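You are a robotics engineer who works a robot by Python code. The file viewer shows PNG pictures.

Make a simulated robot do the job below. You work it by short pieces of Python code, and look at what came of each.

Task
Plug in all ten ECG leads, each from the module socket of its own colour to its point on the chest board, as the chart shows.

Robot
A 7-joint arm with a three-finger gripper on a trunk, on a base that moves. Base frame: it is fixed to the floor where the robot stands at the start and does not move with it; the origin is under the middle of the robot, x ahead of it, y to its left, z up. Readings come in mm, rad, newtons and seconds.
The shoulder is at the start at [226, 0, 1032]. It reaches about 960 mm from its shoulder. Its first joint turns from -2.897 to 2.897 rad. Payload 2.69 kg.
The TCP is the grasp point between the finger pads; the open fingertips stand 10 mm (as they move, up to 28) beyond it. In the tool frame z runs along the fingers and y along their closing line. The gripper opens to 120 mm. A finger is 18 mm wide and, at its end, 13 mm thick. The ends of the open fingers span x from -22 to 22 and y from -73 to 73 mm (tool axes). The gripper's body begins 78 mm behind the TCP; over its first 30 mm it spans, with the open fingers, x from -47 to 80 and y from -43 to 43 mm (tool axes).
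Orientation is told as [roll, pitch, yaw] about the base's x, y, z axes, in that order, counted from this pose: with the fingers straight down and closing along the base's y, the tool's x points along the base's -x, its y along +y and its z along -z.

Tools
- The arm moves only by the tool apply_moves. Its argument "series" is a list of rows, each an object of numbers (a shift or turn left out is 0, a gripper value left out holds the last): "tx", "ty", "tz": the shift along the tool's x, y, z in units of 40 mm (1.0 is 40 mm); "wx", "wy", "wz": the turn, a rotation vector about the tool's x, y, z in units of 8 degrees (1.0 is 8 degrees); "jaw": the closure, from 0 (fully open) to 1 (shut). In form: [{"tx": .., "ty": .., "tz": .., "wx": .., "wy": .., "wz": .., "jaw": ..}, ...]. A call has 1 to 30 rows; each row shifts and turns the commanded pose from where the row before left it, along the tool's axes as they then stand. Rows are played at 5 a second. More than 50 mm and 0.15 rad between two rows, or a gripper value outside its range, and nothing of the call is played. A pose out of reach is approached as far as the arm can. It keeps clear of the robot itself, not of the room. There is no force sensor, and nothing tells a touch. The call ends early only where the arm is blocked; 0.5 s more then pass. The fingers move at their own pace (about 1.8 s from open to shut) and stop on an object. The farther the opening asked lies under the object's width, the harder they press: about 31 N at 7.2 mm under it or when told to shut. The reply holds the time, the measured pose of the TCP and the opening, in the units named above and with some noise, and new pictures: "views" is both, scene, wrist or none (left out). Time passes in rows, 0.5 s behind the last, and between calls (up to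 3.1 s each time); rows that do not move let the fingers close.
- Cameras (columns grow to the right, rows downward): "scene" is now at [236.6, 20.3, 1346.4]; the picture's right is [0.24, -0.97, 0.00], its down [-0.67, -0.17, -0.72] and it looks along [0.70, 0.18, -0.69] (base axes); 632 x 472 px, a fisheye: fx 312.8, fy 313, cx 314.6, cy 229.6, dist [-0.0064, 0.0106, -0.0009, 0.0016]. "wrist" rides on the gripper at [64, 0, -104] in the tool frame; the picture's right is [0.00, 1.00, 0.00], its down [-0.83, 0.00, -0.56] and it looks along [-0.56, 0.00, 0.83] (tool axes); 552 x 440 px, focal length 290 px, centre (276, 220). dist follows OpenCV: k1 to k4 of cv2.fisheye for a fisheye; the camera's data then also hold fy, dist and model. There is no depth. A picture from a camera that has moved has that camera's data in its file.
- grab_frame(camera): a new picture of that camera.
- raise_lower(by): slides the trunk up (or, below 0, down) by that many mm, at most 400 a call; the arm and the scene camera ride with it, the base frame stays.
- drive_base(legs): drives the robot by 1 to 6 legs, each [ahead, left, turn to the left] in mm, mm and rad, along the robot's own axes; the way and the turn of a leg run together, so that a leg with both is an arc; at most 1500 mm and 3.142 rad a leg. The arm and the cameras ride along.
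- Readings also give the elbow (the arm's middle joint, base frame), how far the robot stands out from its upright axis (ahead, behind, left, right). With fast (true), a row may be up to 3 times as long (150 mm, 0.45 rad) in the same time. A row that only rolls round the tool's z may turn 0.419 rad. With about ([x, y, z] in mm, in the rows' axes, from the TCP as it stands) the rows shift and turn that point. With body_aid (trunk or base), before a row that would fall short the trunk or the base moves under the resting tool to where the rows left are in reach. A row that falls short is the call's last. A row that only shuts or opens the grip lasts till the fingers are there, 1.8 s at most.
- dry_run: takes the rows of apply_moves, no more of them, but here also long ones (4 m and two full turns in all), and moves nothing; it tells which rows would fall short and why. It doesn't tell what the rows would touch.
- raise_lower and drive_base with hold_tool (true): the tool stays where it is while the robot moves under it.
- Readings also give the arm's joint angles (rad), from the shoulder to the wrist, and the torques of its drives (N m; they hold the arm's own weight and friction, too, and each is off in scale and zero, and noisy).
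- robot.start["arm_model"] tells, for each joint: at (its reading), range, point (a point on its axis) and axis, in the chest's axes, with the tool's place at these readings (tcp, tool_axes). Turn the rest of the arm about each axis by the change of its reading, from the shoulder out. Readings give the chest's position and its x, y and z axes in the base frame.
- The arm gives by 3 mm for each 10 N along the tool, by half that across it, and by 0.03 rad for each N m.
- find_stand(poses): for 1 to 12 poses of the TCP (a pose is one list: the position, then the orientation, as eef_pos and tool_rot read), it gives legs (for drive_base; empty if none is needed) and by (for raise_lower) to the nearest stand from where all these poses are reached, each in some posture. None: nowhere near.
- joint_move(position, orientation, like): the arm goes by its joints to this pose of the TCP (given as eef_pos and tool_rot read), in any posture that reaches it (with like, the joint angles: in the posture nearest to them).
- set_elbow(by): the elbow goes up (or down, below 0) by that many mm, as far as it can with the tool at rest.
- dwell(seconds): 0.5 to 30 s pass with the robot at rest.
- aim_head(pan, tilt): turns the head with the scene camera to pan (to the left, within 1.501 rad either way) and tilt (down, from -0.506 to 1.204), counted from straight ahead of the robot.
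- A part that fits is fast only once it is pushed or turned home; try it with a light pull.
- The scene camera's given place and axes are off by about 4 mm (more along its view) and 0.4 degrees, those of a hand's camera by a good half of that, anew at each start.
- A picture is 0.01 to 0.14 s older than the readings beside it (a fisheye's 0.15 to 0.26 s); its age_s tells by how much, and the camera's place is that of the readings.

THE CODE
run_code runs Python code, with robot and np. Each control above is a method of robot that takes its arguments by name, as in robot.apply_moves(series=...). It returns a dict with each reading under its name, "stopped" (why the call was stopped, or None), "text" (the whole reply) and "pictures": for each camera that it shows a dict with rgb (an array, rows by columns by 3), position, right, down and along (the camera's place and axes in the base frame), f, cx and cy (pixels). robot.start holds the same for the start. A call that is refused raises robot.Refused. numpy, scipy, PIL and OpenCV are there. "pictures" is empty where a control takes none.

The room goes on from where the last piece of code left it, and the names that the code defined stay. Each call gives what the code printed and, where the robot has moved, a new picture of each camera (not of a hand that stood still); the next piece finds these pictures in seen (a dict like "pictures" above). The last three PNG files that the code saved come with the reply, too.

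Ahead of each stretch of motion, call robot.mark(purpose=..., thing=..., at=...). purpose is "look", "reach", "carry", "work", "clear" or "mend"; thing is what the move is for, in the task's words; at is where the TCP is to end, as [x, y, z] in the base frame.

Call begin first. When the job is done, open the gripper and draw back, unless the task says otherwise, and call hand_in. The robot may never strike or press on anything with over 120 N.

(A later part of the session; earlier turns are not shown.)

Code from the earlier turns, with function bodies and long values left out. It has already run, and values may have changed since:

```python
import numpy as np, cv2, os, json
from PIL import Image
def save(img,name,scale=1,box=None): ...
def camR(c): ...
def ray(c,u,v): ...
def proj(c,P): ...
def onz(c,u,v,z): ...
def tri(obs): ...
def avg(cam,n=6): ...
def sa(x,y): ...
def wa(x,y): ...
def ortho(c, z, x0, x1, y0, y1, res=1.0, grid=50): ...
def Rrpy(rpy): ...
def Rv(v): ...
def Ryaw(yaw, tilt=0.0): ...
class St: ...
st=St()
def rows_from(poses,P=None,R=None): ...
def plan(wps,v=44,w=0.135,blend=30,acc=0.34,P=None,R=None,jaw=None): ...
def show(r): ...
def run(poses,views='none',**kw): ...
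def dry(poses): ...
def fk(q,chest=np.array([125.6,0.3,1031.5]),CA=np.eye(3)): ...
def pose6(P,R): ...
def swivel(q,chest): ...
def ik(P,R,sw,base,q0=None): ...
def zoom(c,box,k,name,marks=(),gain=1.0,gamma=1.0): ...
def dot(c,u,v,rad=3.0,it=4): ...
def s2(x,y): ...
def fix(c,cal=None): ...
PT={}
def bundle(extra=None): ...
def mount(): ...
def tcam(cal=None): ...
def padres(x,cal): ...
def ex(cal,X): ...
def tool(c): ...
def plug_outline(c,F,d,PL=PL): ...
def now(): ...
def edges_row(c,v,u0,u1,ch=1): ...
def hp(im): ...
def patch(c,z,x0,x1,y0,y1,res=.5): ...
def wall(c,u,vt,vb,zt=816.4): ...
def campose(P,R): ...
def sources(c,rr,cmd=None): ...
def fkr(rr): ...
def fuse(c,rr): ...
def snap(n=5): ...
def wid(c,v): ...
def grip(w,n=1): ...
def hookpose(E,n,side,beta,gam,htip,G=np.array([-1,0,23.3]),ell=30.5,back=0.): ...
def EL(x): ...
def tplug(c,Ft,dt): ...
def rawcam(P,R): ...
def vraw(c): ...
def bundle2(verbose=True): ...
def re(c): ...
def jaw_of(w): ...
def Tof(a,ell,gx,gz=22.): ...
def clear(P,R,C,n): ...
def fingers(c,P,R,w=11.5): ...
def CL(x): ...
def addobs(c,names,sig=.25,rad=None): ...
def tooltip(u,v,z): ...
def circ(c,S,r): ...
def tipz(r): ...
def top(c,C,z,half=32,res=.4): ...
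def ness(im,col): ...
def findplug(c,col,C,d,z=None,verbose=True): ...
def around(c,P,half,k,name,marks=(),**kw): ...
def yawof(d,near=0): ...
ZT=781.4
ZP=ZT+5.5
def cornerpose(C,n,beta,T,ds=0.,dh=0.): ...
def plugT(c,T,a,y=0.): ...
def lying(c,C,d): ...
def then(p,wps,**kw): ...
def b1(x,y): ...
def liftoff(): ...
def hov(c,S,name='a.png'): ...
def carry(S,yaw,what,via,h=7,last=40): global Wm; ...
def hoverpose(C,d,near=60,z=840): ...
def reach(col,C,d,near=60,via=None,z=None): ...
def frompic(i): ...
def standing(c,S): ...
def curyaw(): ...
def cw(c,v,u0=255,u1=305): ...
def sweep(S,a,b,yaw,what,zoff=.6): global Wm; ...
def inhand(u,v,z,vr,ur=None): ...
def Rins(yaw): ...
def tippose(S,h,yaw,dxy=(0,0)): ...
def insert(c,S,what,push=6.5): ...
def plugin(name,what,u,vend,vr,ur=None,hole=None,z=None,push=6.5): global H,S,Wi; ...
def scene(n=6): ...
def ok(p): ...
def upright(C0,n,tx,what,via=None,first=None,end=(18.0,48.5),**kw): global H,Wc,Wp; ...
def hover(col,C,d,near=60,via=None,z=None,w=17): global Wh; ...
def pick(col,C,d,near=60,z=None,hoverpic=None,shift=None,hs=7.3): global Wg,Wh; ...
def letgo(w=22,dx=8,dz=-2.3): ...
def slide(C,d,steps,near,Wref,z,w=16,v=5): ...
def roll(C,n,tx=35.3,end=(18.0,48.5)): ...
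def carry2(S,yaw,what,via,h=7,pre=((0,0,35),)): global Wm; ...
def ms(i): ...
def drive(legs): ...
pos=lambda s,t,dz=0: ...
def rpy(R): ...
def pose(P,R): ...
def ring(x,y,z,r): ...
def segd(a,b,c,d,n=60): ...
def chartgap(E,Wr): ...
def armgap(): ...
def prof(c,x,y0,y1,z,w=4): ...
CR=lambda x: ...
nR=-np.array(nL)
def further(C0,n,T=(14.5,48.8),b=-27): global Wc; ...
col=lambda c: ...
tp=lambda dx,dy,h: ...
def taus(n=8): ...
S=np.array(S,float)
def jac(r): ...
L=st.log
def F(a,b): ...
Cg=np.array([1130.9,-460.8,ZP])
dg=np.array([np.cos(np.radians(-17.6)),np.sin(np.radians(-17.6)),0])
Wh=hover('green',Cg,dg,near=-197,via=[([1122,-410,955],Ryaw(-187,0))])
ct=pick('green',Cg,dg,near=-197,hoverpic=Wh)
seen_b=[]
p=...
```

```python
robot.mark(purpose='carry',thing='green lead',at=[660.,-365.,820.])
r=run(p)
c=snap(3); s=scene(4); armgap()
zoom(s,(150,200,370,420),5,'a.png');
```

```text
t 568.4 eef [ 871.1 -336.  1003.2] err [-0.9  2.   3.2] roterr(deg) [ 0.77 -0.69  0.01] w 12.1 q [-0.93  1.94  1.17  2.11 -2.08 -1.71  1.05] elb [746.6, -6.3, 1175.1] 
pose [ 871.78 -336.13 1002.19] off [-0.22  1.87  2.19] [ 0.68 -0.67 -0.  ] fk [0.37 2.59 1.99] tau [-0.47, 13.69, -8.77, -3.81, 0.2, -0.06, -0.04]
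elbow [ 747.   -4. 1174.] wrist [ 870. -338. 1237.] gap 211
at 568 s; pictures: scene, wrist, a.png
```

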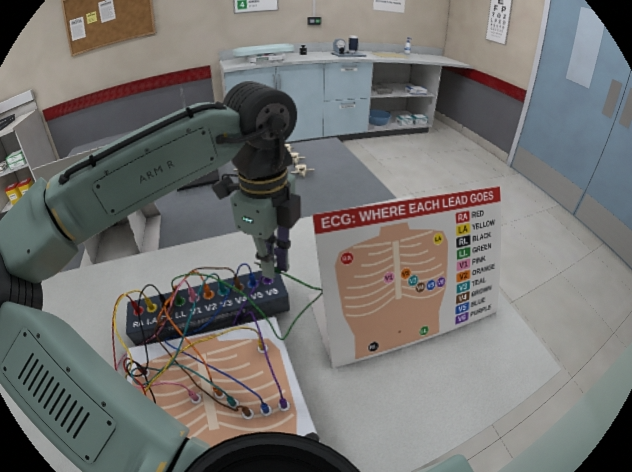

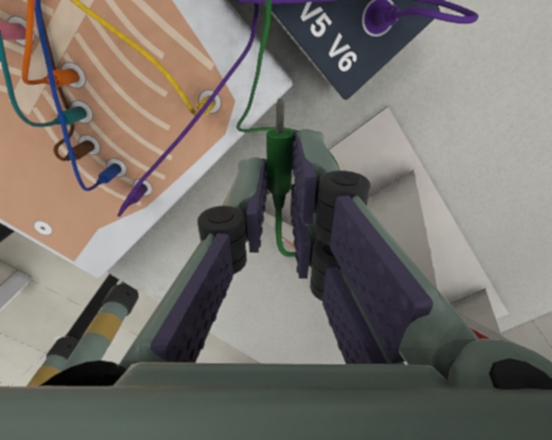

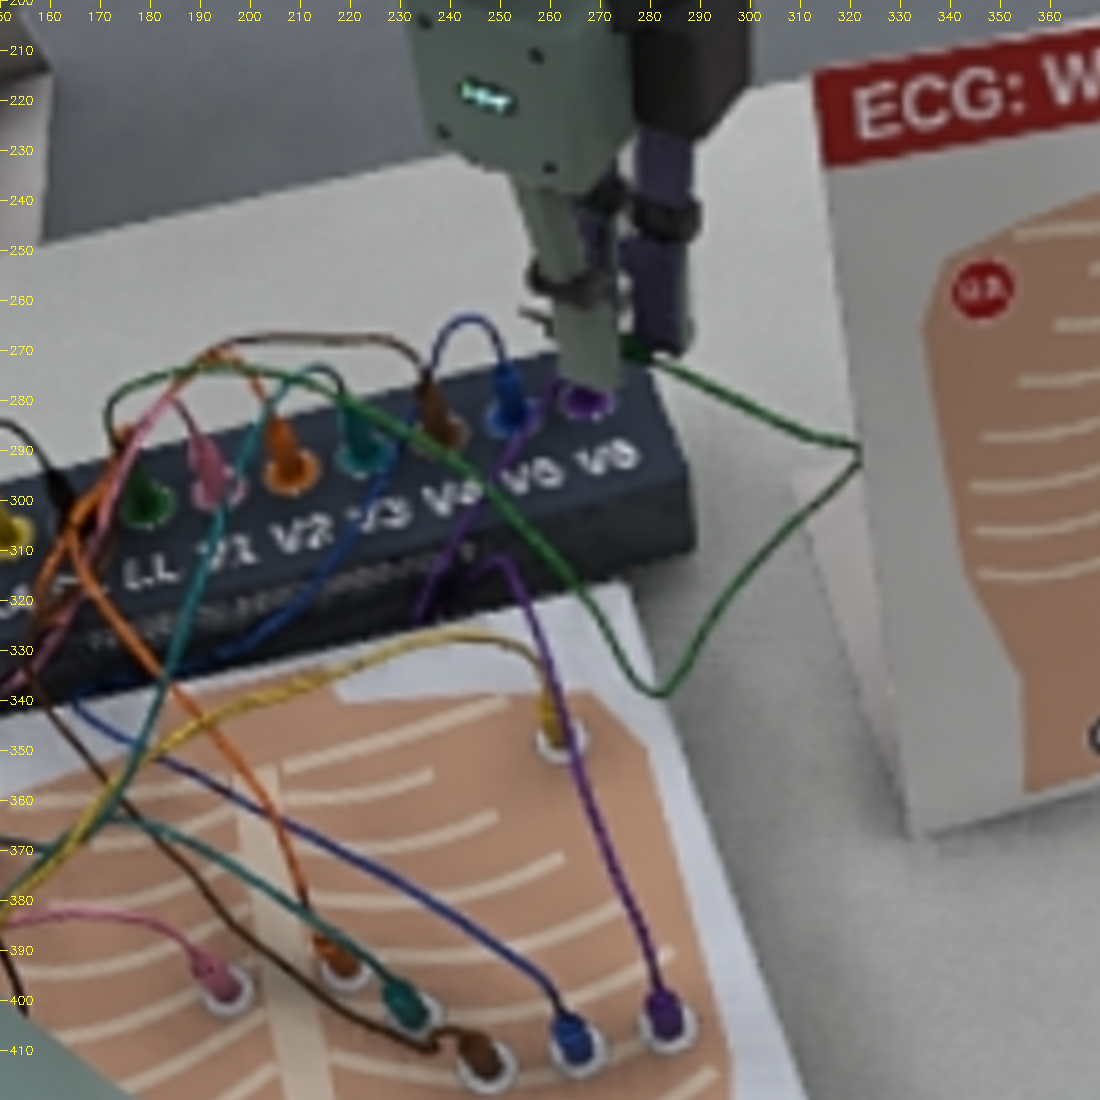

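```python
r=drive([[-210,0,0]])
c=snap(3); s=scene(4)
print('pin tip row',ct)
Image.fromarray(ortho(c,ZT,560,780,-450,-230,res=.25,grid=20)).save('a.png')
print(proj(c,CR(655)), CR(655), CR(600), CR(700))
zoom(c,(150,0,400,250),4,'b.png',marks=[proj(c,np.array([CR(x) for x in np.linspace(560,800,20)])),proj(c,np.array([CR(x)+[0,0,35.1] for x in np.linspace(560,800,20)]))]);
```

```text
None [87.8, -245.7, -0.005] [664.4, -334.9, 1002.3] [647.0, 306.0, 308.0, 306.0]
pose [ 663.   -335.67 1002.35] off [-2.3   1.23  3.25] [ 0.68 -0.56 -0.05] fk [-2.89  0.86  3.08] tau [-0.24, 13.62, -9.06, -3.83, 0.05, 0.02, -0.12]
pin tip row [ 8.89  1.9  22.22]
[267.3   97.69] [ 655.   -326.45  781.4 ] [ 600.   -325.05  781.4 ] [ 700.   -327.59  781.4 ]
at 570 s; pictures: scene, wrist, a.png, b.png
```

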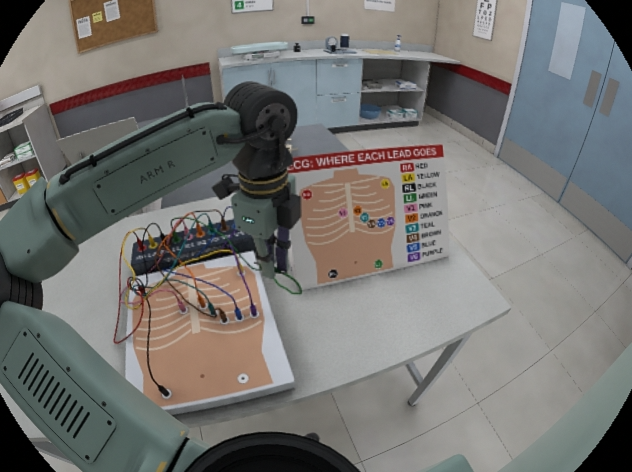

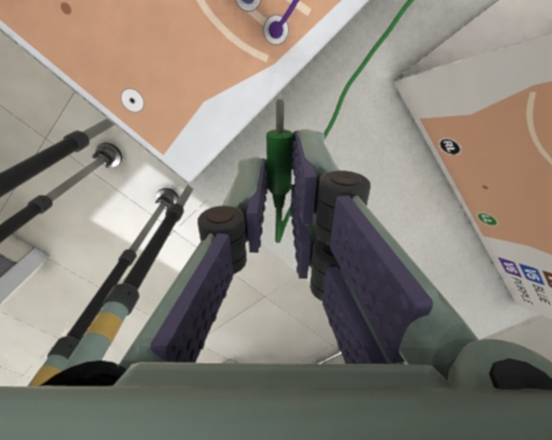

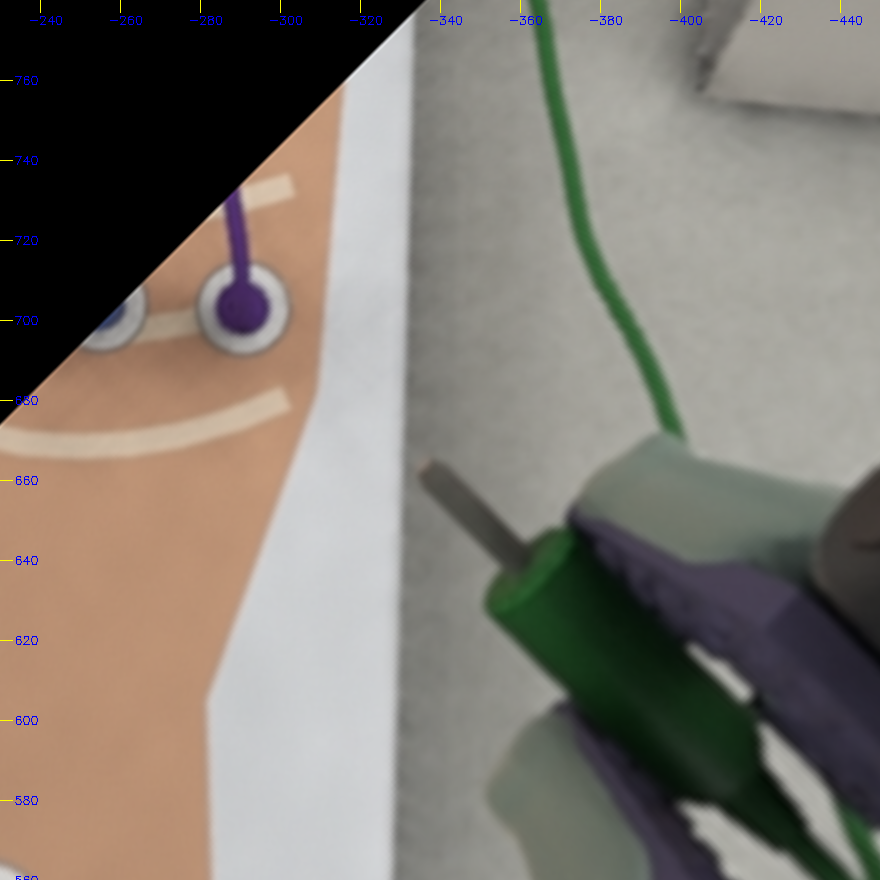

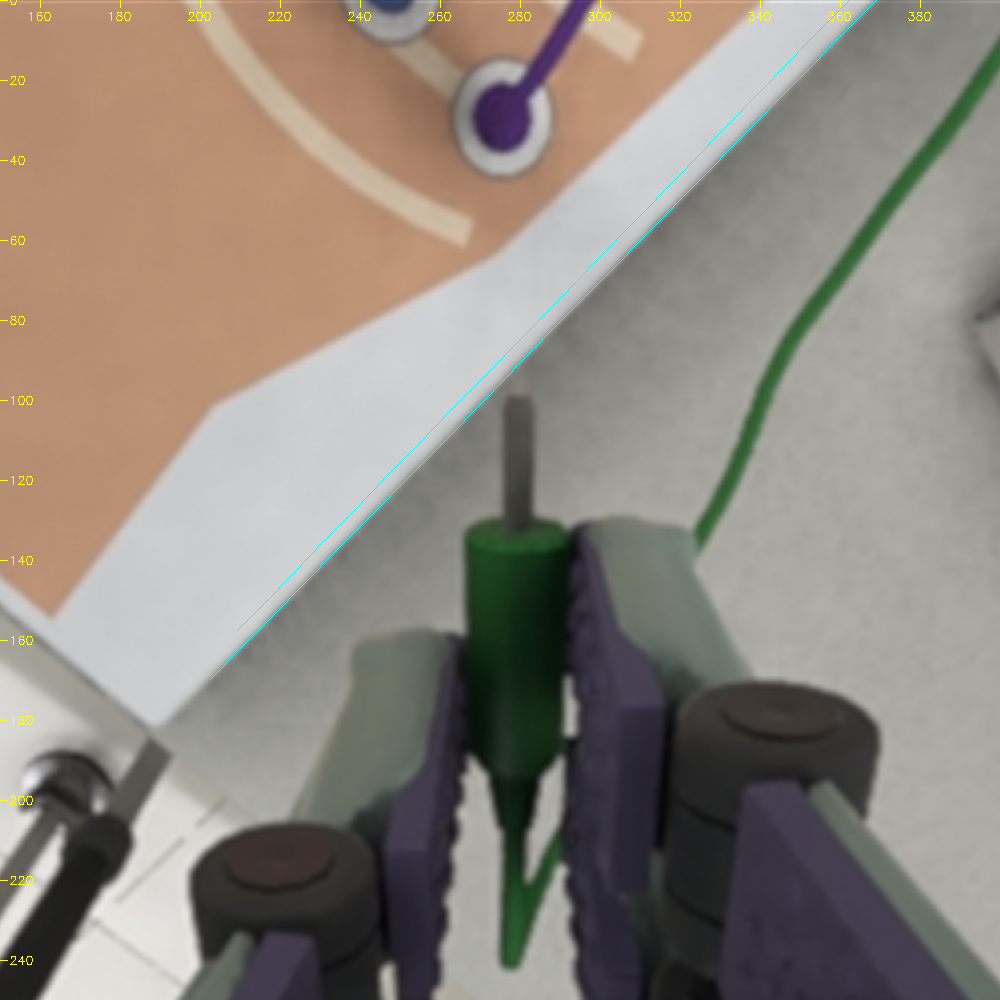

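```python
uv=proj(c,PT['LL']); h=dot(c,*dot(c,*uv,5),3); print(uv,h,onz(c,*h,816.5),PT['LL'])
for x in (600,630,655,680,720):
    ys=np.arange(-336,-318,.1); P_=np.c_[0*ys+x,ys,0*ys+816.5]; q=proj(c,P_).astype(np.float32)
    g=cv2.remap(c['rgb'].astype(np.float32).mean(2),q[None,:,0],q[None,:,1],cv2.INTER_LINEAR)[0]
    m=(g[:20].mean()+g[-20:].mean())/2; print(x,ys[np.argmin(abs(g-m))].round(1),CR(x)[1].round(1),g[:20].mean().round(),g[-20:].mean().round())
```

```text
[132.    99.05] (np.float64(131.8028920102811), np.float64(100.1807484221811)) [ 569.05 -234.84  816.5 ] [ 570.08 -234.46  816.52]
600 -324.5 -325.1 131.0 209.0
630 -325.4 -325.8 125.0 208.0
655 -325.9 -326.4 127.0 208.0
680 -326.5 -327.1 127.0 206.0
720 -327.6 -328.1 126.0 208.0
at 570 s; pictures: none, as the robot has not moved
```

```python
Tm=upright(CR(655)+[0,.2,0],nR,ct[0]+25.6,'green lead',first=[([655,-365,900],Ryaw(-93,8))])
print(Tm)
```

```text
t 572.8 eef [ 654.2 -349.7  824.5] err [-0.1   3.93  3.22] roterr(deg) [ 0.47 -0.32  0.15] w 12.1 q [-1.16  1.57  1.55  2.35 -1.76 -1.2   0.44] elb [487.2, 67.3, 1031.2] 
pose [ 653.64 -350.95  824.77] off [-0.66  2.69  3.49] [ 0.48 -0.37  0.03] fk [-1.9   2.67  3.47] tau [-0.85, 14.63, -9.71, -0.38, 0.11, 0.19, -0.19]
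corr [-0.53  2.15  2.31]
t 576.0 eef [ 655.7 -362.7  819.6] err [1.08 1.51 2.6 ] roterr(deg) [ 0.65 -0.49 -0.14] w 12.1 q [-0.51  1.92  1.76  2.17 -1.76 -1.64 -0.01] elb [625.5, -113.4, 1151.3] 
pose [ 654.67 -362.17  818.93] off [0.05 2.03 1.94] [ 0.67 -0.46 -0.13] fk [-0.56  2.46  1.48] tau [0.58, 15.53, -8.62, -1.5, 0.0, -0.6, -0.18]
corner in tool [17.   -0.94 46.69]
[17.   -0.94 46.69]
at 576 s; pictures: scene, wrist, a.png
```

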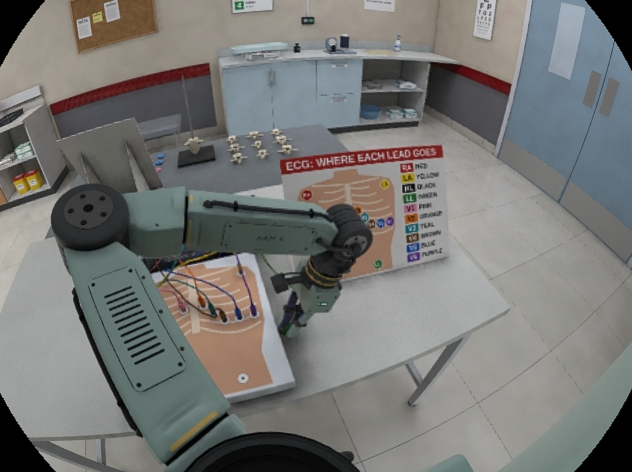

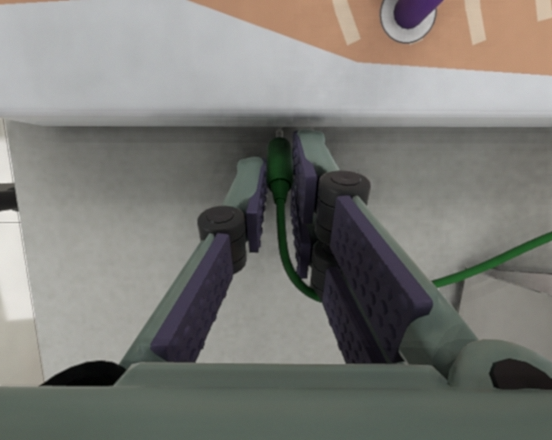

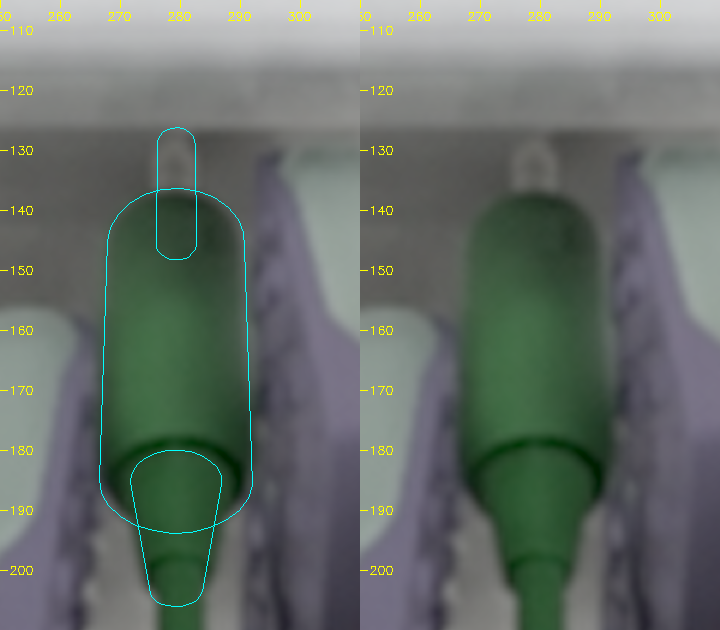

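```python
H=inhand(279.1,127.7+3.1,47.4,178.5,279.2); print(H)
Wm=carry2(np.array([569.6,-234.6,816.5]),-112,'green lead',[([645,-362,880],Ryaw(-95,-10)),([600,-280,912],Ryaw(-105,10))],pre=((0,0,22),))
```

```text
{'T': array([15.54, -0.09, 47.4 ]), 'a': np.float64(18.5), 'fy': np.float64(-0.0013934395961911952)}
t 578.9 eef [ 571.  -232.3  877.9] err [1.26 2.03 2.92] roterr(deg) [ 0.41 -0.49  0.23] w 12.1 q [-1.49  1.45  1.29  2.47 -1.97 -1.65  0.92] elb [377.9, 105.9, 1001.3] 
pose [ 570.53 -230.67  877.65] off [0.8  3.66 2.66] [ 0.53 -0.56  0.23] fk [0.93 5.05 2.11] tau [-0.03, 13.86, -8.26, -0.96, -0.48, 0.33, -0.15]
socket px [279.51 125.31]
at 579 s; pictures: scene, wrist, a.png
```

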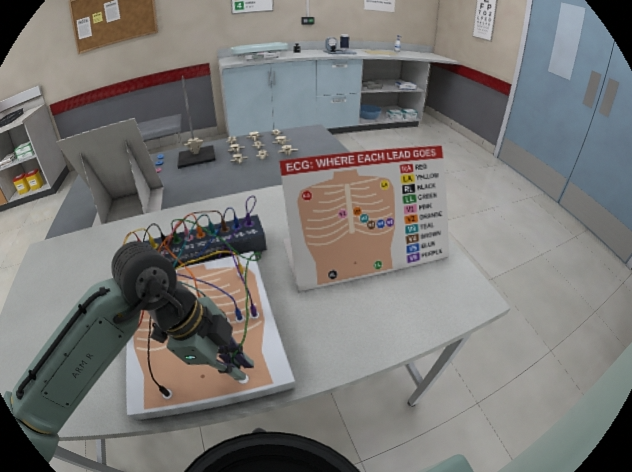

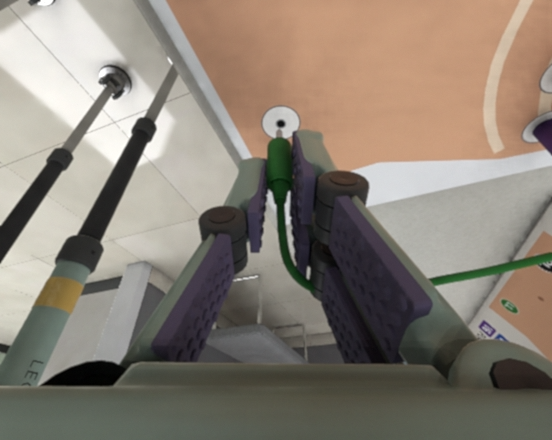

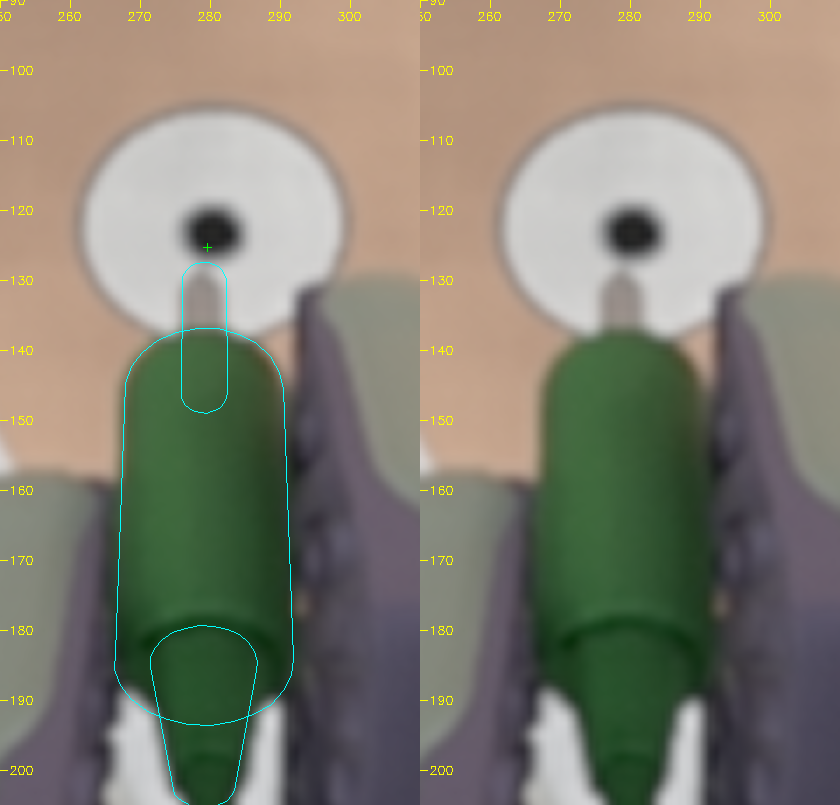

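```python
rh=st.last
Wi=plugin('LL','green lead',278.9,128.2,178.3,ur=279.5,z=47.4)
for l in st.log[-3:]: print(l[0].round(1),l[2]['eef_pos'],F(l[2],rh).round(1))
```

```text
{'T': array([15.28, -0.19, 47.4 ]), 'a': np.float64(18.0), 'fy': np.float64(-0.007267840208684099)}
hole [280.32 123.31]
S [ 570.46 -233.59  816.52] [0.38 0.87 0.  ]
tip err [ 0.24  2.92 11.32]
t 580.3 eef [ 569.1 -233.8  863.2] err [0.03 3.74 5.04] roterr(deg) [ 0.56 -0.78 -0.23] w 12.1 q [-1.49  1.43  1.33  2.49 -1.91 -1.63  0.92] elb [376.3, 107.7, 993.9] 
  first push: tip [-0.12 -0.89 -3.75]
t 581.3 eef [ 568.4 -234.9  853.4] err [-0.67  2.64  8.64] roterr(deg) [ 0.56 -0.78 -0.23] w 12.1 q [-1.49  1.42  1.36  2.5  -1.88 -1.63  0.92] elb [377.1, 104.3, 988.2] 
  pressed: tip [ -0.64  -1.84 -11.69] force ~ 23.8
t 582.4 eef [ 570.8 -234.2  855.5] err [1.73 3.34 1.24] roterr(deg) [ 0.68 -0.48 -0.28] w 12.1 q [-1.49  1.42  1.35  2.5  -1.89 -1.63  0.92] elb [375.6, 107.9, 986.2] 
  pulled: tip [-0.24 -3.1  -9.57]
pose [ 570.   -235.25  856.03] off [0.94 2.29 1.76] [ 0.68 -0.52 -0.3 ] fk [0.75 1.81 1.93] tau [0.43, 13.33, -10.17, -1.01, -0.98, 0.85, -0.13]
[ 569.1 -237.5  858.2] [569.1, -233.8, 863.2] [ 0.3 -2.2 -5.6]
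[ 569.1 -237.5  844.8] [568.4, -234.9, 853.4] [ -0.3  -2.4 -17.5]
[ 569.1 -237.5  854.3] [570.8, -234.2, 855.5] [ 0.6 -2.6  7.2]
at 582 s; pictures: scene, wrist, a.png
```

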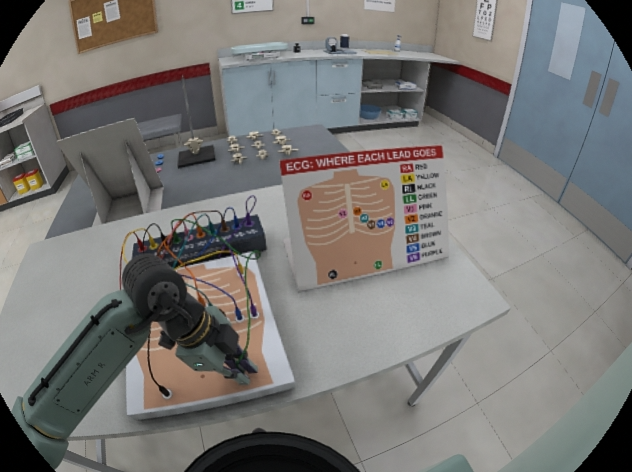

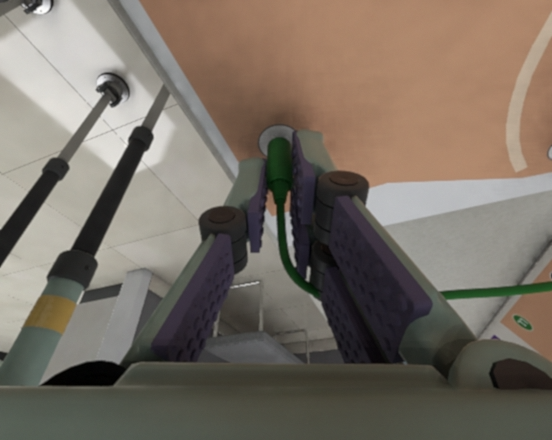

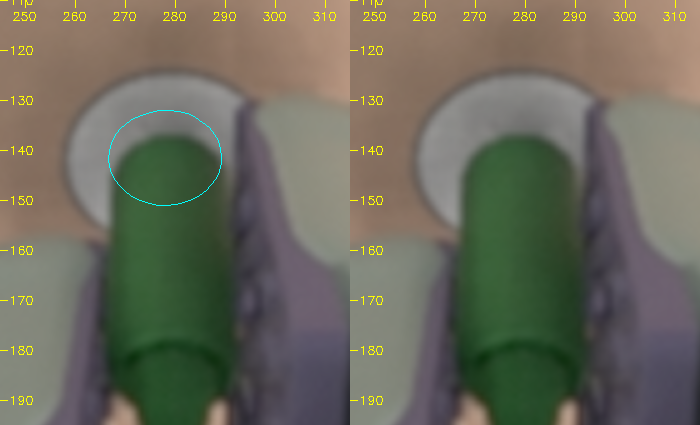

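```python
Pl=st.P+[0,0.6,15.5]
robot.mark(purpose='work',thing='green lead',at=[570.,-234.,872.])
r=run(plan([(Pl,None)],v=7,blend=0,acc=.6)); rh=r
Wm=snap(5); hov(Wm,S)
```

```text
t 583.4 eef [ 568.1 -235.3  872.6] err [-0.97  1.64  2.84] roterr(deg) [ 0.59 -0.56 -0.36] w 12.1 q [-1.48  1.45  1.3   2.48 -1.95 -1.64  0.91] elb [379.0, 107.5, 1001.7] 
pose [ 569.32 -234.98  873.4 ] off [0.26 1.96 3.64] [ 0.58 -0.66 -0.26] fk [0.91 2.93 3.83] tau [0.05, 12.92, -8.06, -1.12, -0.44, 0.27, -0.12]
socket px [278.78 121.46]
at 583 s; pictures: scene, wrist, a.png
```

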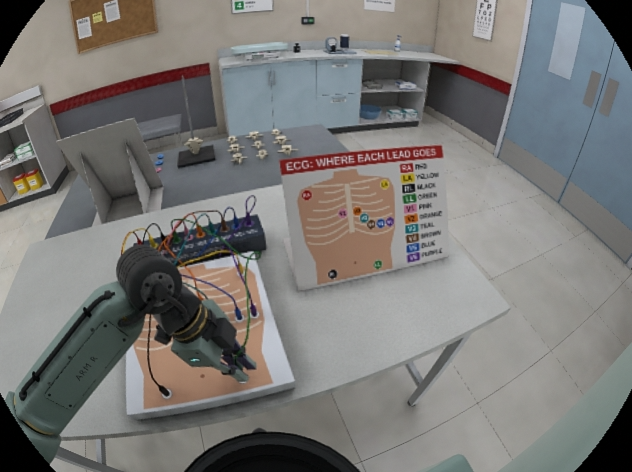

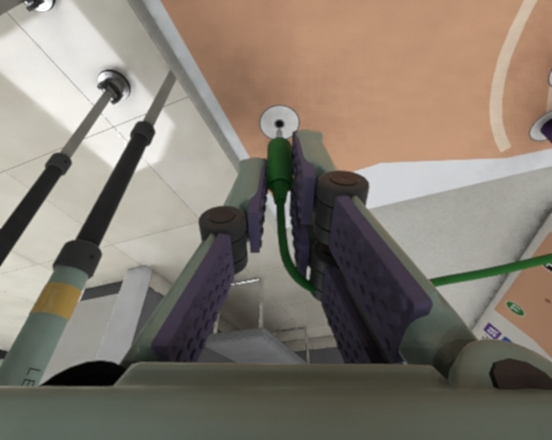

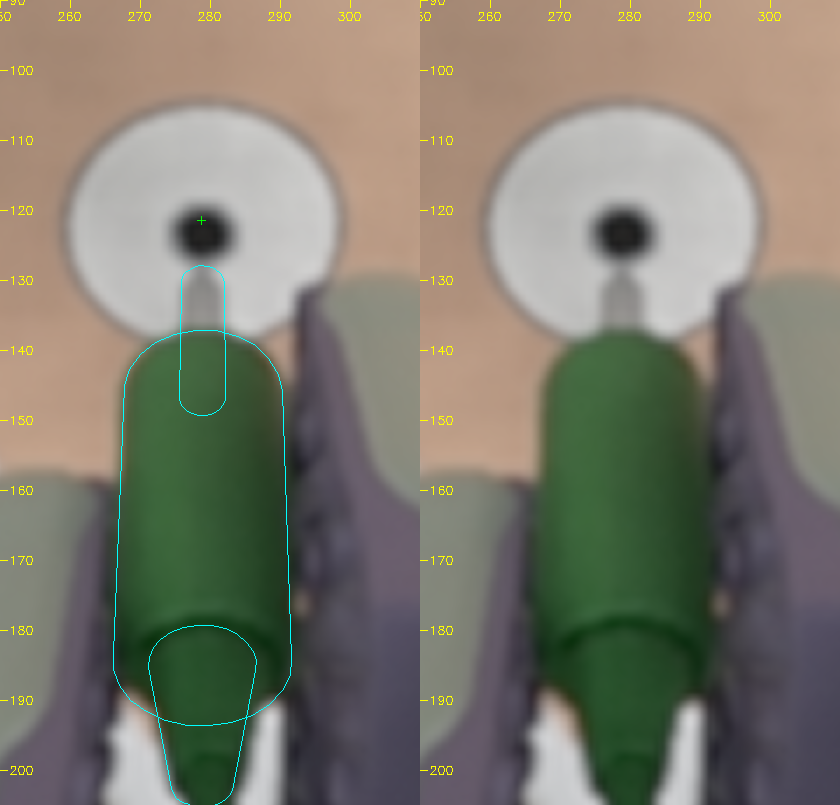

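```python
hole=dot(Wm,*dot(Wm,279,123.3,7),6); S=onz(Wm,*hole,816.5); tip=Wm['P']+Wm['R']@H['T']; e=tip-S
print(hole,S,'tip err',e)
Pz=st.P-[e[0]*.8,e[1]*.8,0]
P1=Pz.copy(); P1[2]=st.P[2]-e[2]+3.5
P2=Pz.copy(); P2[2]=857.5
r=run(plan([(P1,None),(P2,None)],v=5,blend=0,acc=.6))
f1=F(r,rh); print(f1, r['eef_pos'])
if r['eef_pos'][2]<865.0:
    P3=Pz.copy(); P3[2]=843.0
    r=run(plan([(P3,None)],v=5,blend=0,acc=.6)); print(F(r,rh))
cP=snap(5); rP=r
Image.fromarray(np.concatenate([zoom(Wi,(245,110,315,195),7,None,gamma=0.7),zoom(cP,(245,110,315,195),7,None,gamma=0.7)],1)).save('a.png')
```

```text
(np.float64(278.94435253409983), np.float64(123.48863531628989)) [ 570.09 -234.75  816.5 ] tip err [-0.09  0.1   7.1 ]
t 584.5 eef [ 569.2 -234.6  861. ] err [0.07 2.42 3.5 ] roterr(deg) [ 0.59 -0.56 -0.36] w 12.1 q [-1.49  1.44  1.33  2.49 -1.92 -1.63  0.92] elb [377.4, 107.5, 994.7] 
[-3.4  -0.08 -0.41] [569.2, -234.6, 861.0]
t 585.5 eef [ 568.7 -233.8  854.4] err [-0.43  3.22 11.4 ] roterr(deg) [ 0.25 -0.77 -0.2 ] w 12.1 q [-1.5   1.42  1.36  2.49 -1.89 -1.62  0.93] elb [374.8, 105.7, 985.5] 
[ -1.98   4.34 -23.29]
pose [ 568.79 -234.9   854.27] off [-0.35  2.13 11.27] [ 0.25 -0.67 -0.26] fk [ 0.22  2.02 11.17] tau [-1.6, 12.16, -2.0, -0.42, 1.8, -1.11, -0.03]
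at 586 s; pictures: scene, wrist, a.png
```

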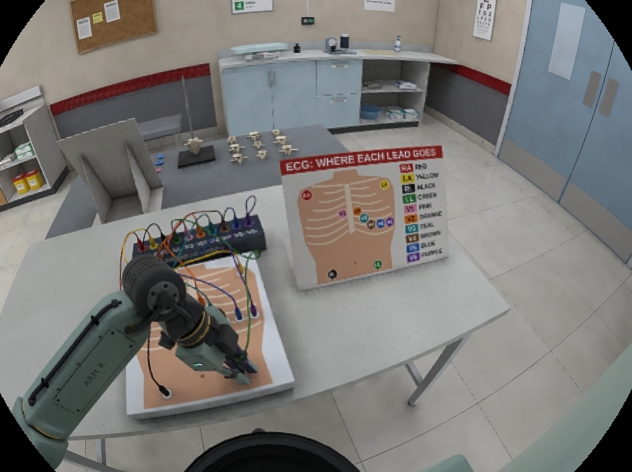

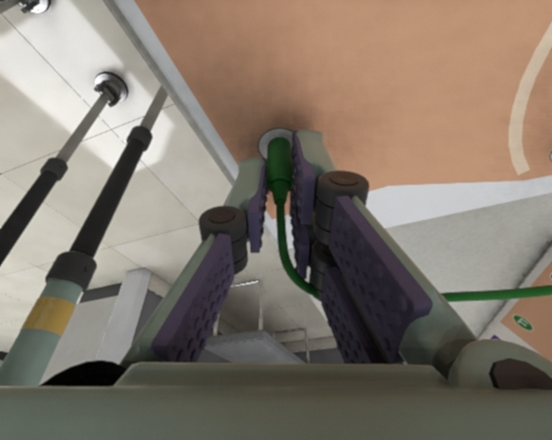

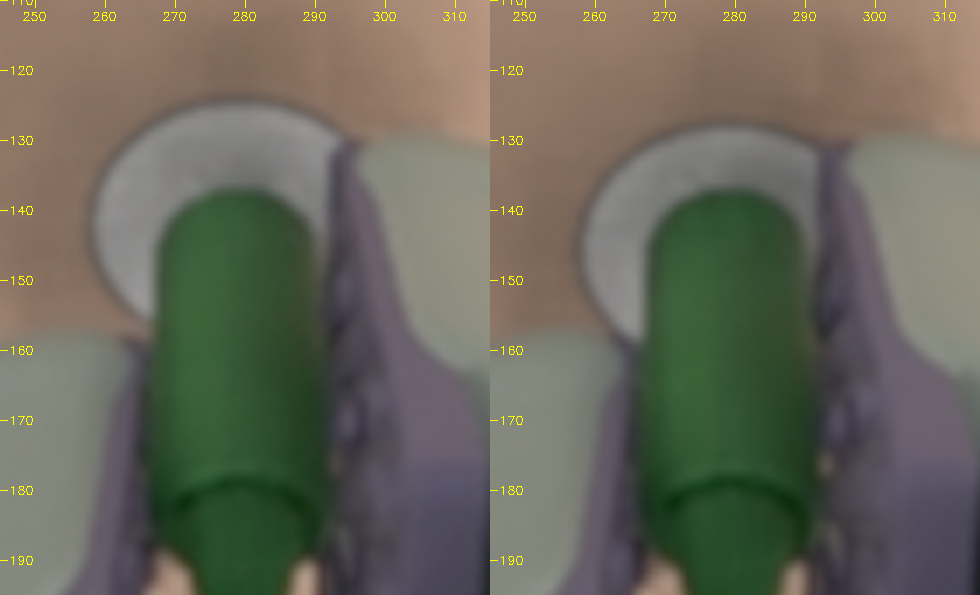

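```python
P4=st.P.copy(); P4[2]=852.7
r=run(plan([(P4,None)],v=4,blend=0,acc=.6)); print(F(r,rh))
cQ=snap(5)
Image.fromarray(np.concatenate([zoom(cP,(245,110,315,195),7,None,gamma=0.7),zoom(cQ,(245,110,315,195),7,None,gamma=0.7)],1)).save('a.png')
```

```text
t 586.5 eef [ 568.7 -234.   854.4] err [-0.43  3.02  1.7 ] roterr(deg) [ 0.48 -0.51 -0.3 ] w 12.1 q [-1.49  1.42  1.36  2.5  -1.89 -1.63  0.92] elb [378.5, 106.0, 988.7] 
[-1.25  3.52  3.96]
pose [ 569.39 -234.97  853.61] off [0.25 2.05 0.91] [ 0.54 -0.53 -0.36] fk [0.45 1.92 0.17] tau [-1.48, 12.78, -9.04, -1.44, -0.27, -0.06, -0.07]
at 587 s; pictures: scene, wrist, a.png
```

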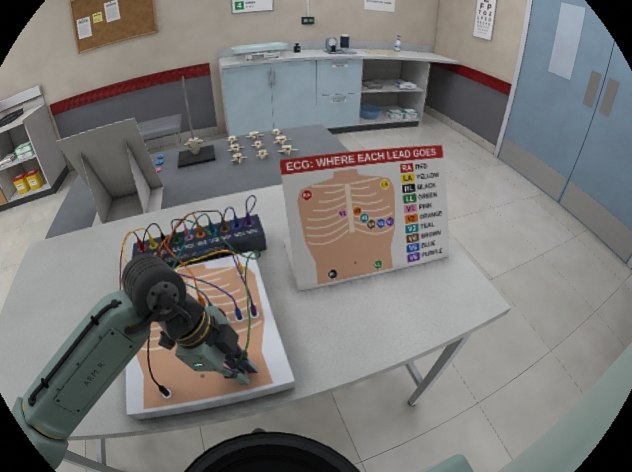

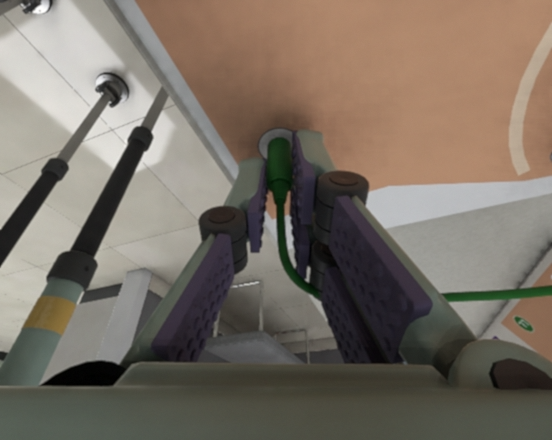

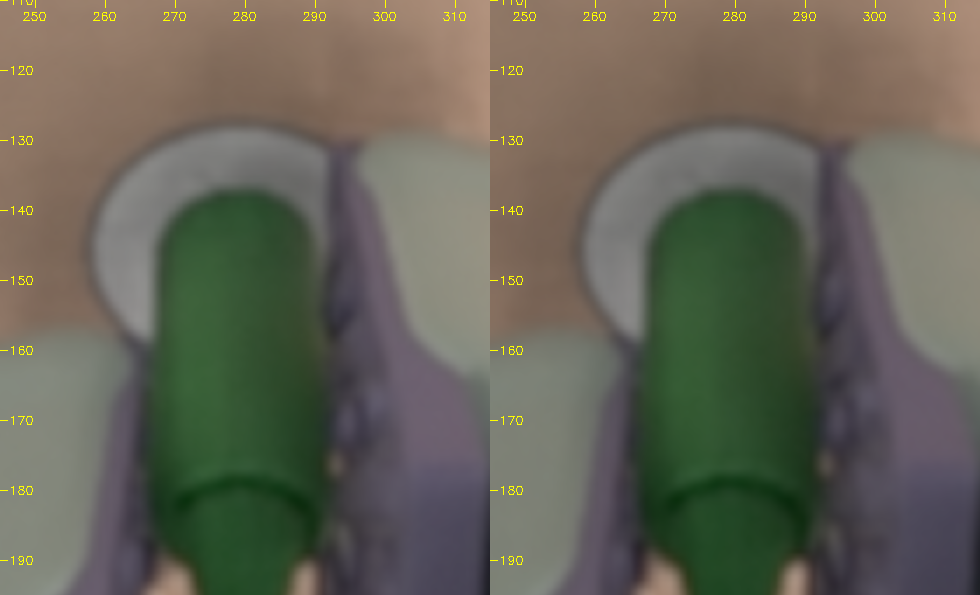

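```python
Pn=st.P+[0,-0.6,-1.7]
p0=[(Pn,st.R,1.0),(Pn,st.R,jaw_of(22))]
Pa=Pn+st.R@np.array([8,0,-65.])
p1=plan([(Pa,st.R,jaw_of(24)),([600,-200,985],Ryaw(-85,8),.6),([655,-165,1035],Ryaw(-10,0),0.)],P=Pn,jaw=jaw_of(22),blend=20)
print(len(p1),ok(p0+p1))
robot.mark(purpose='clear',thing='green lead',at=[655.,-165.,1035.])
r=run(p0)
cR=snap(4)
Image.fromarray(np.concatenate([zoom(cQ,(245,110,315,195),7,None,gamma=0.7),zoom(cR,(245,110,315,195),7,None,gamma=0.7)],1)).save('a.png')
```

```text
17 True
t 587.2 eef [ 568.9 -233.7  854.6] err [-0.23  3.92  3.6 ] roterr(deg) [ 0.4  -0.42  0.14] w 21.0 q [-1.5   1.42  1.36  2.49 -1.89 -1.63  0.92] elb [375.8, 109.0, 986.6] 
pose [ 569.81 -234.56  853.59] off [0.68 3.06 2.59] [ 0.41 -0.5   0.25] fk [1.64 3.36 2.29] tau [-0.08, 13.27, -8.02, -0.09, -0.27, 0.42, -0.14]
at 587 s; pictures: scene, wrist, a.png
```

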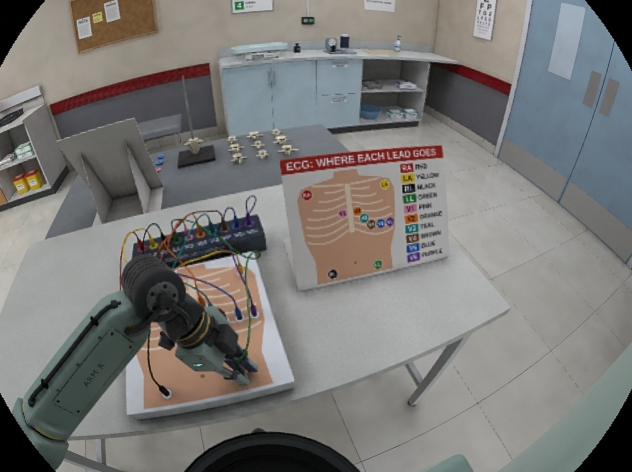

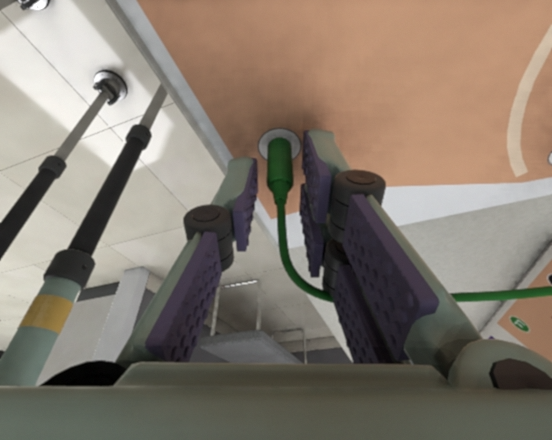

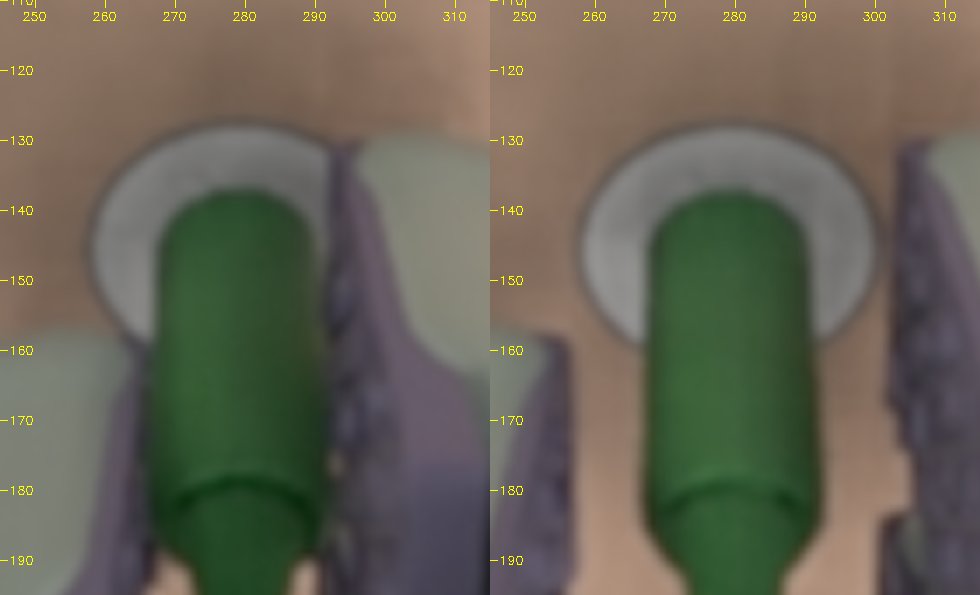

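```python
r=run(p1)
cF=snap(8); sF=scene(10)
Image.fromarray(np.clip(cF['rgb'],0,255).astype(np.uint8)).resize((1380,1100),Image.LANCZOS).save('a.png')
zoom(sF,(105,185,315,425),4.6,'b.png');
```

```text
t 591.1 eef [ 654.1 -164.5 1040. ] err [-0.9  0.5  5. ] roterr(deg) [ 0.54 -0.56 -0.02] w 119.6 q [-1.43  1.98  1.09  2.08 -2.16 -1.75 -0.64] elb [389.2, 67.7, 1191.8] 
pose [ 654.52 -164.21 1039.42] off [-0.48  0.79  4.42] [ 0.64 -0.52 -0.01] fk [-0.51  0.85  4.07] tau [-0.86, 12.95, -8.59, -4.49, 0.15, 0.06, -0.17]
at 593 s; pictures: scene, wrist, a.png, b.png
```

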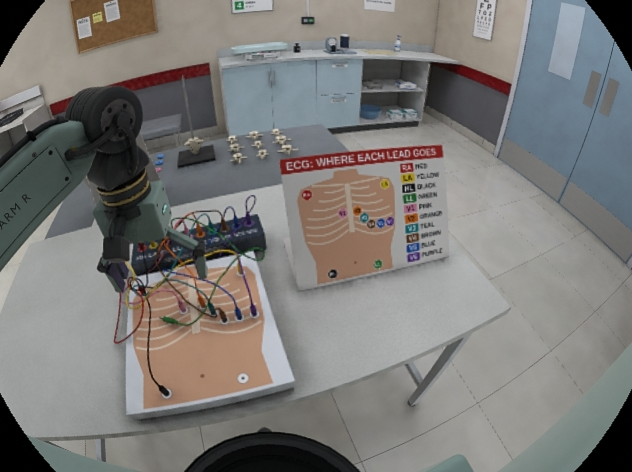

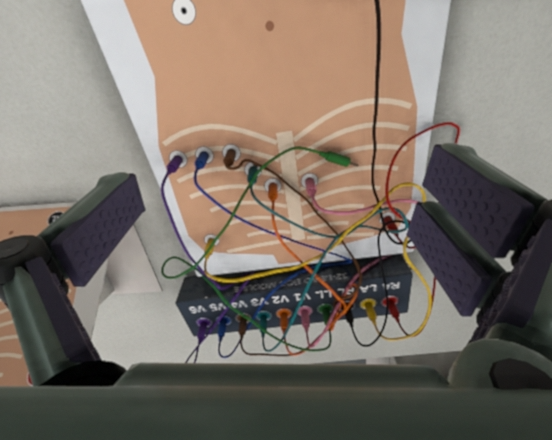

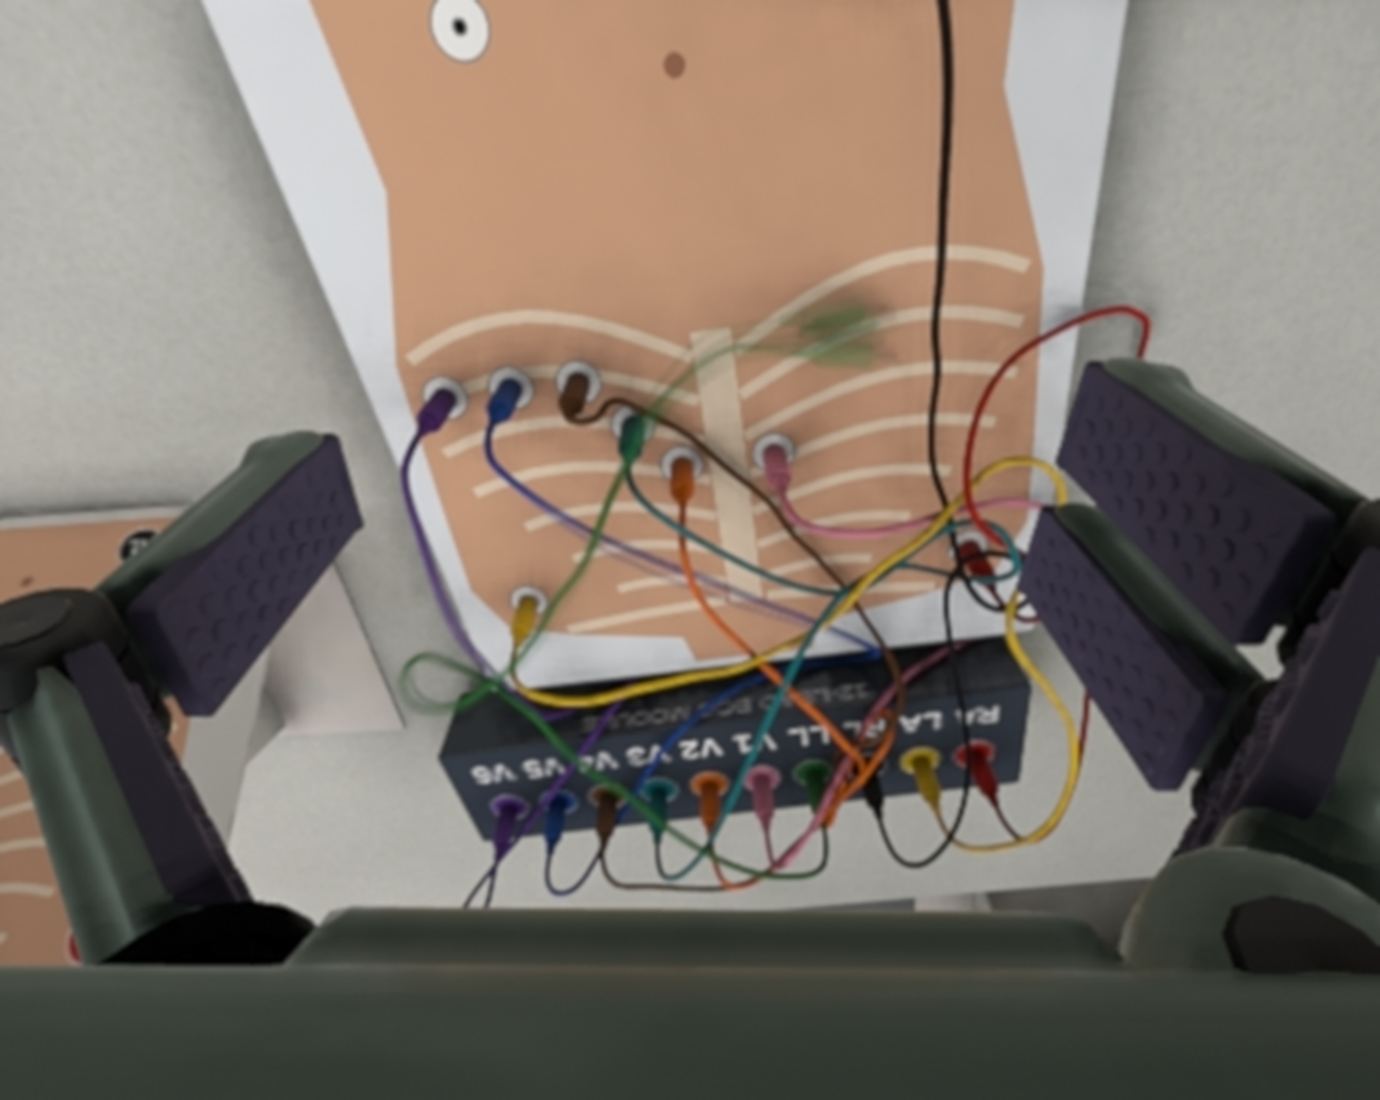

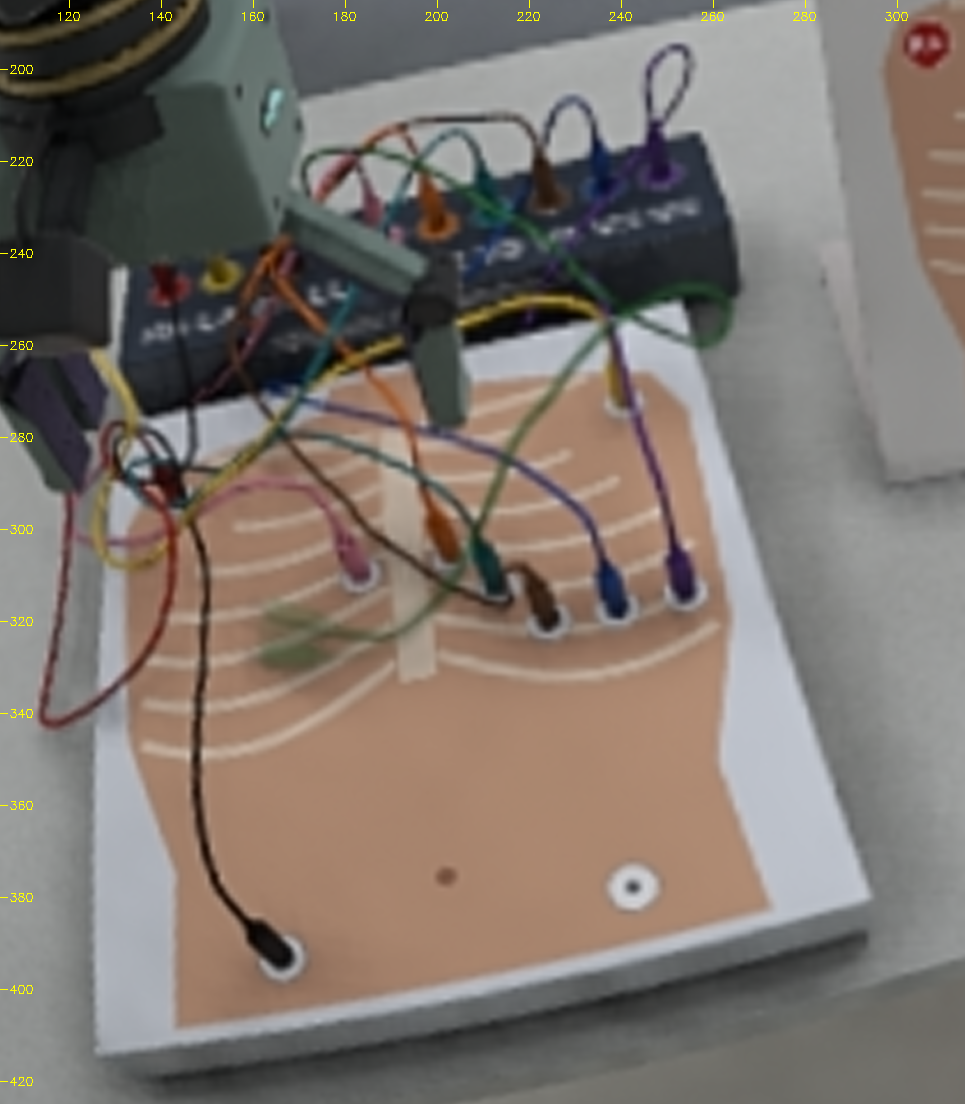

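```python
cF=snap(6); sF=scene(6)
Image.fromarray(ortho(cF,822,600,900,-350,0,res=.33,grid=20)).save('a.png')
zoom(sF,(105,185,315,425),4.6,'b.png')
Image.fromarray(np.concatenate([zoom(cQ,(260,160,480,340),4,None,gamma=0.5),zoom(cR,(260,160,480,340),4,None,gamma=0.5)],0)).save('c.png')
```

```text
pose [ 654.59 -164.24 1039.44] off [-0.41  0.76  4.44] [ 0.65 -0.52 -0.03] fk [-0.51  0.85  4.07] tau [-0.86, 12.95, -8.59, -4.49, 0.15, 0.06, -0.17]
at 597 s; pictures: a.png, b.png, c.png
```

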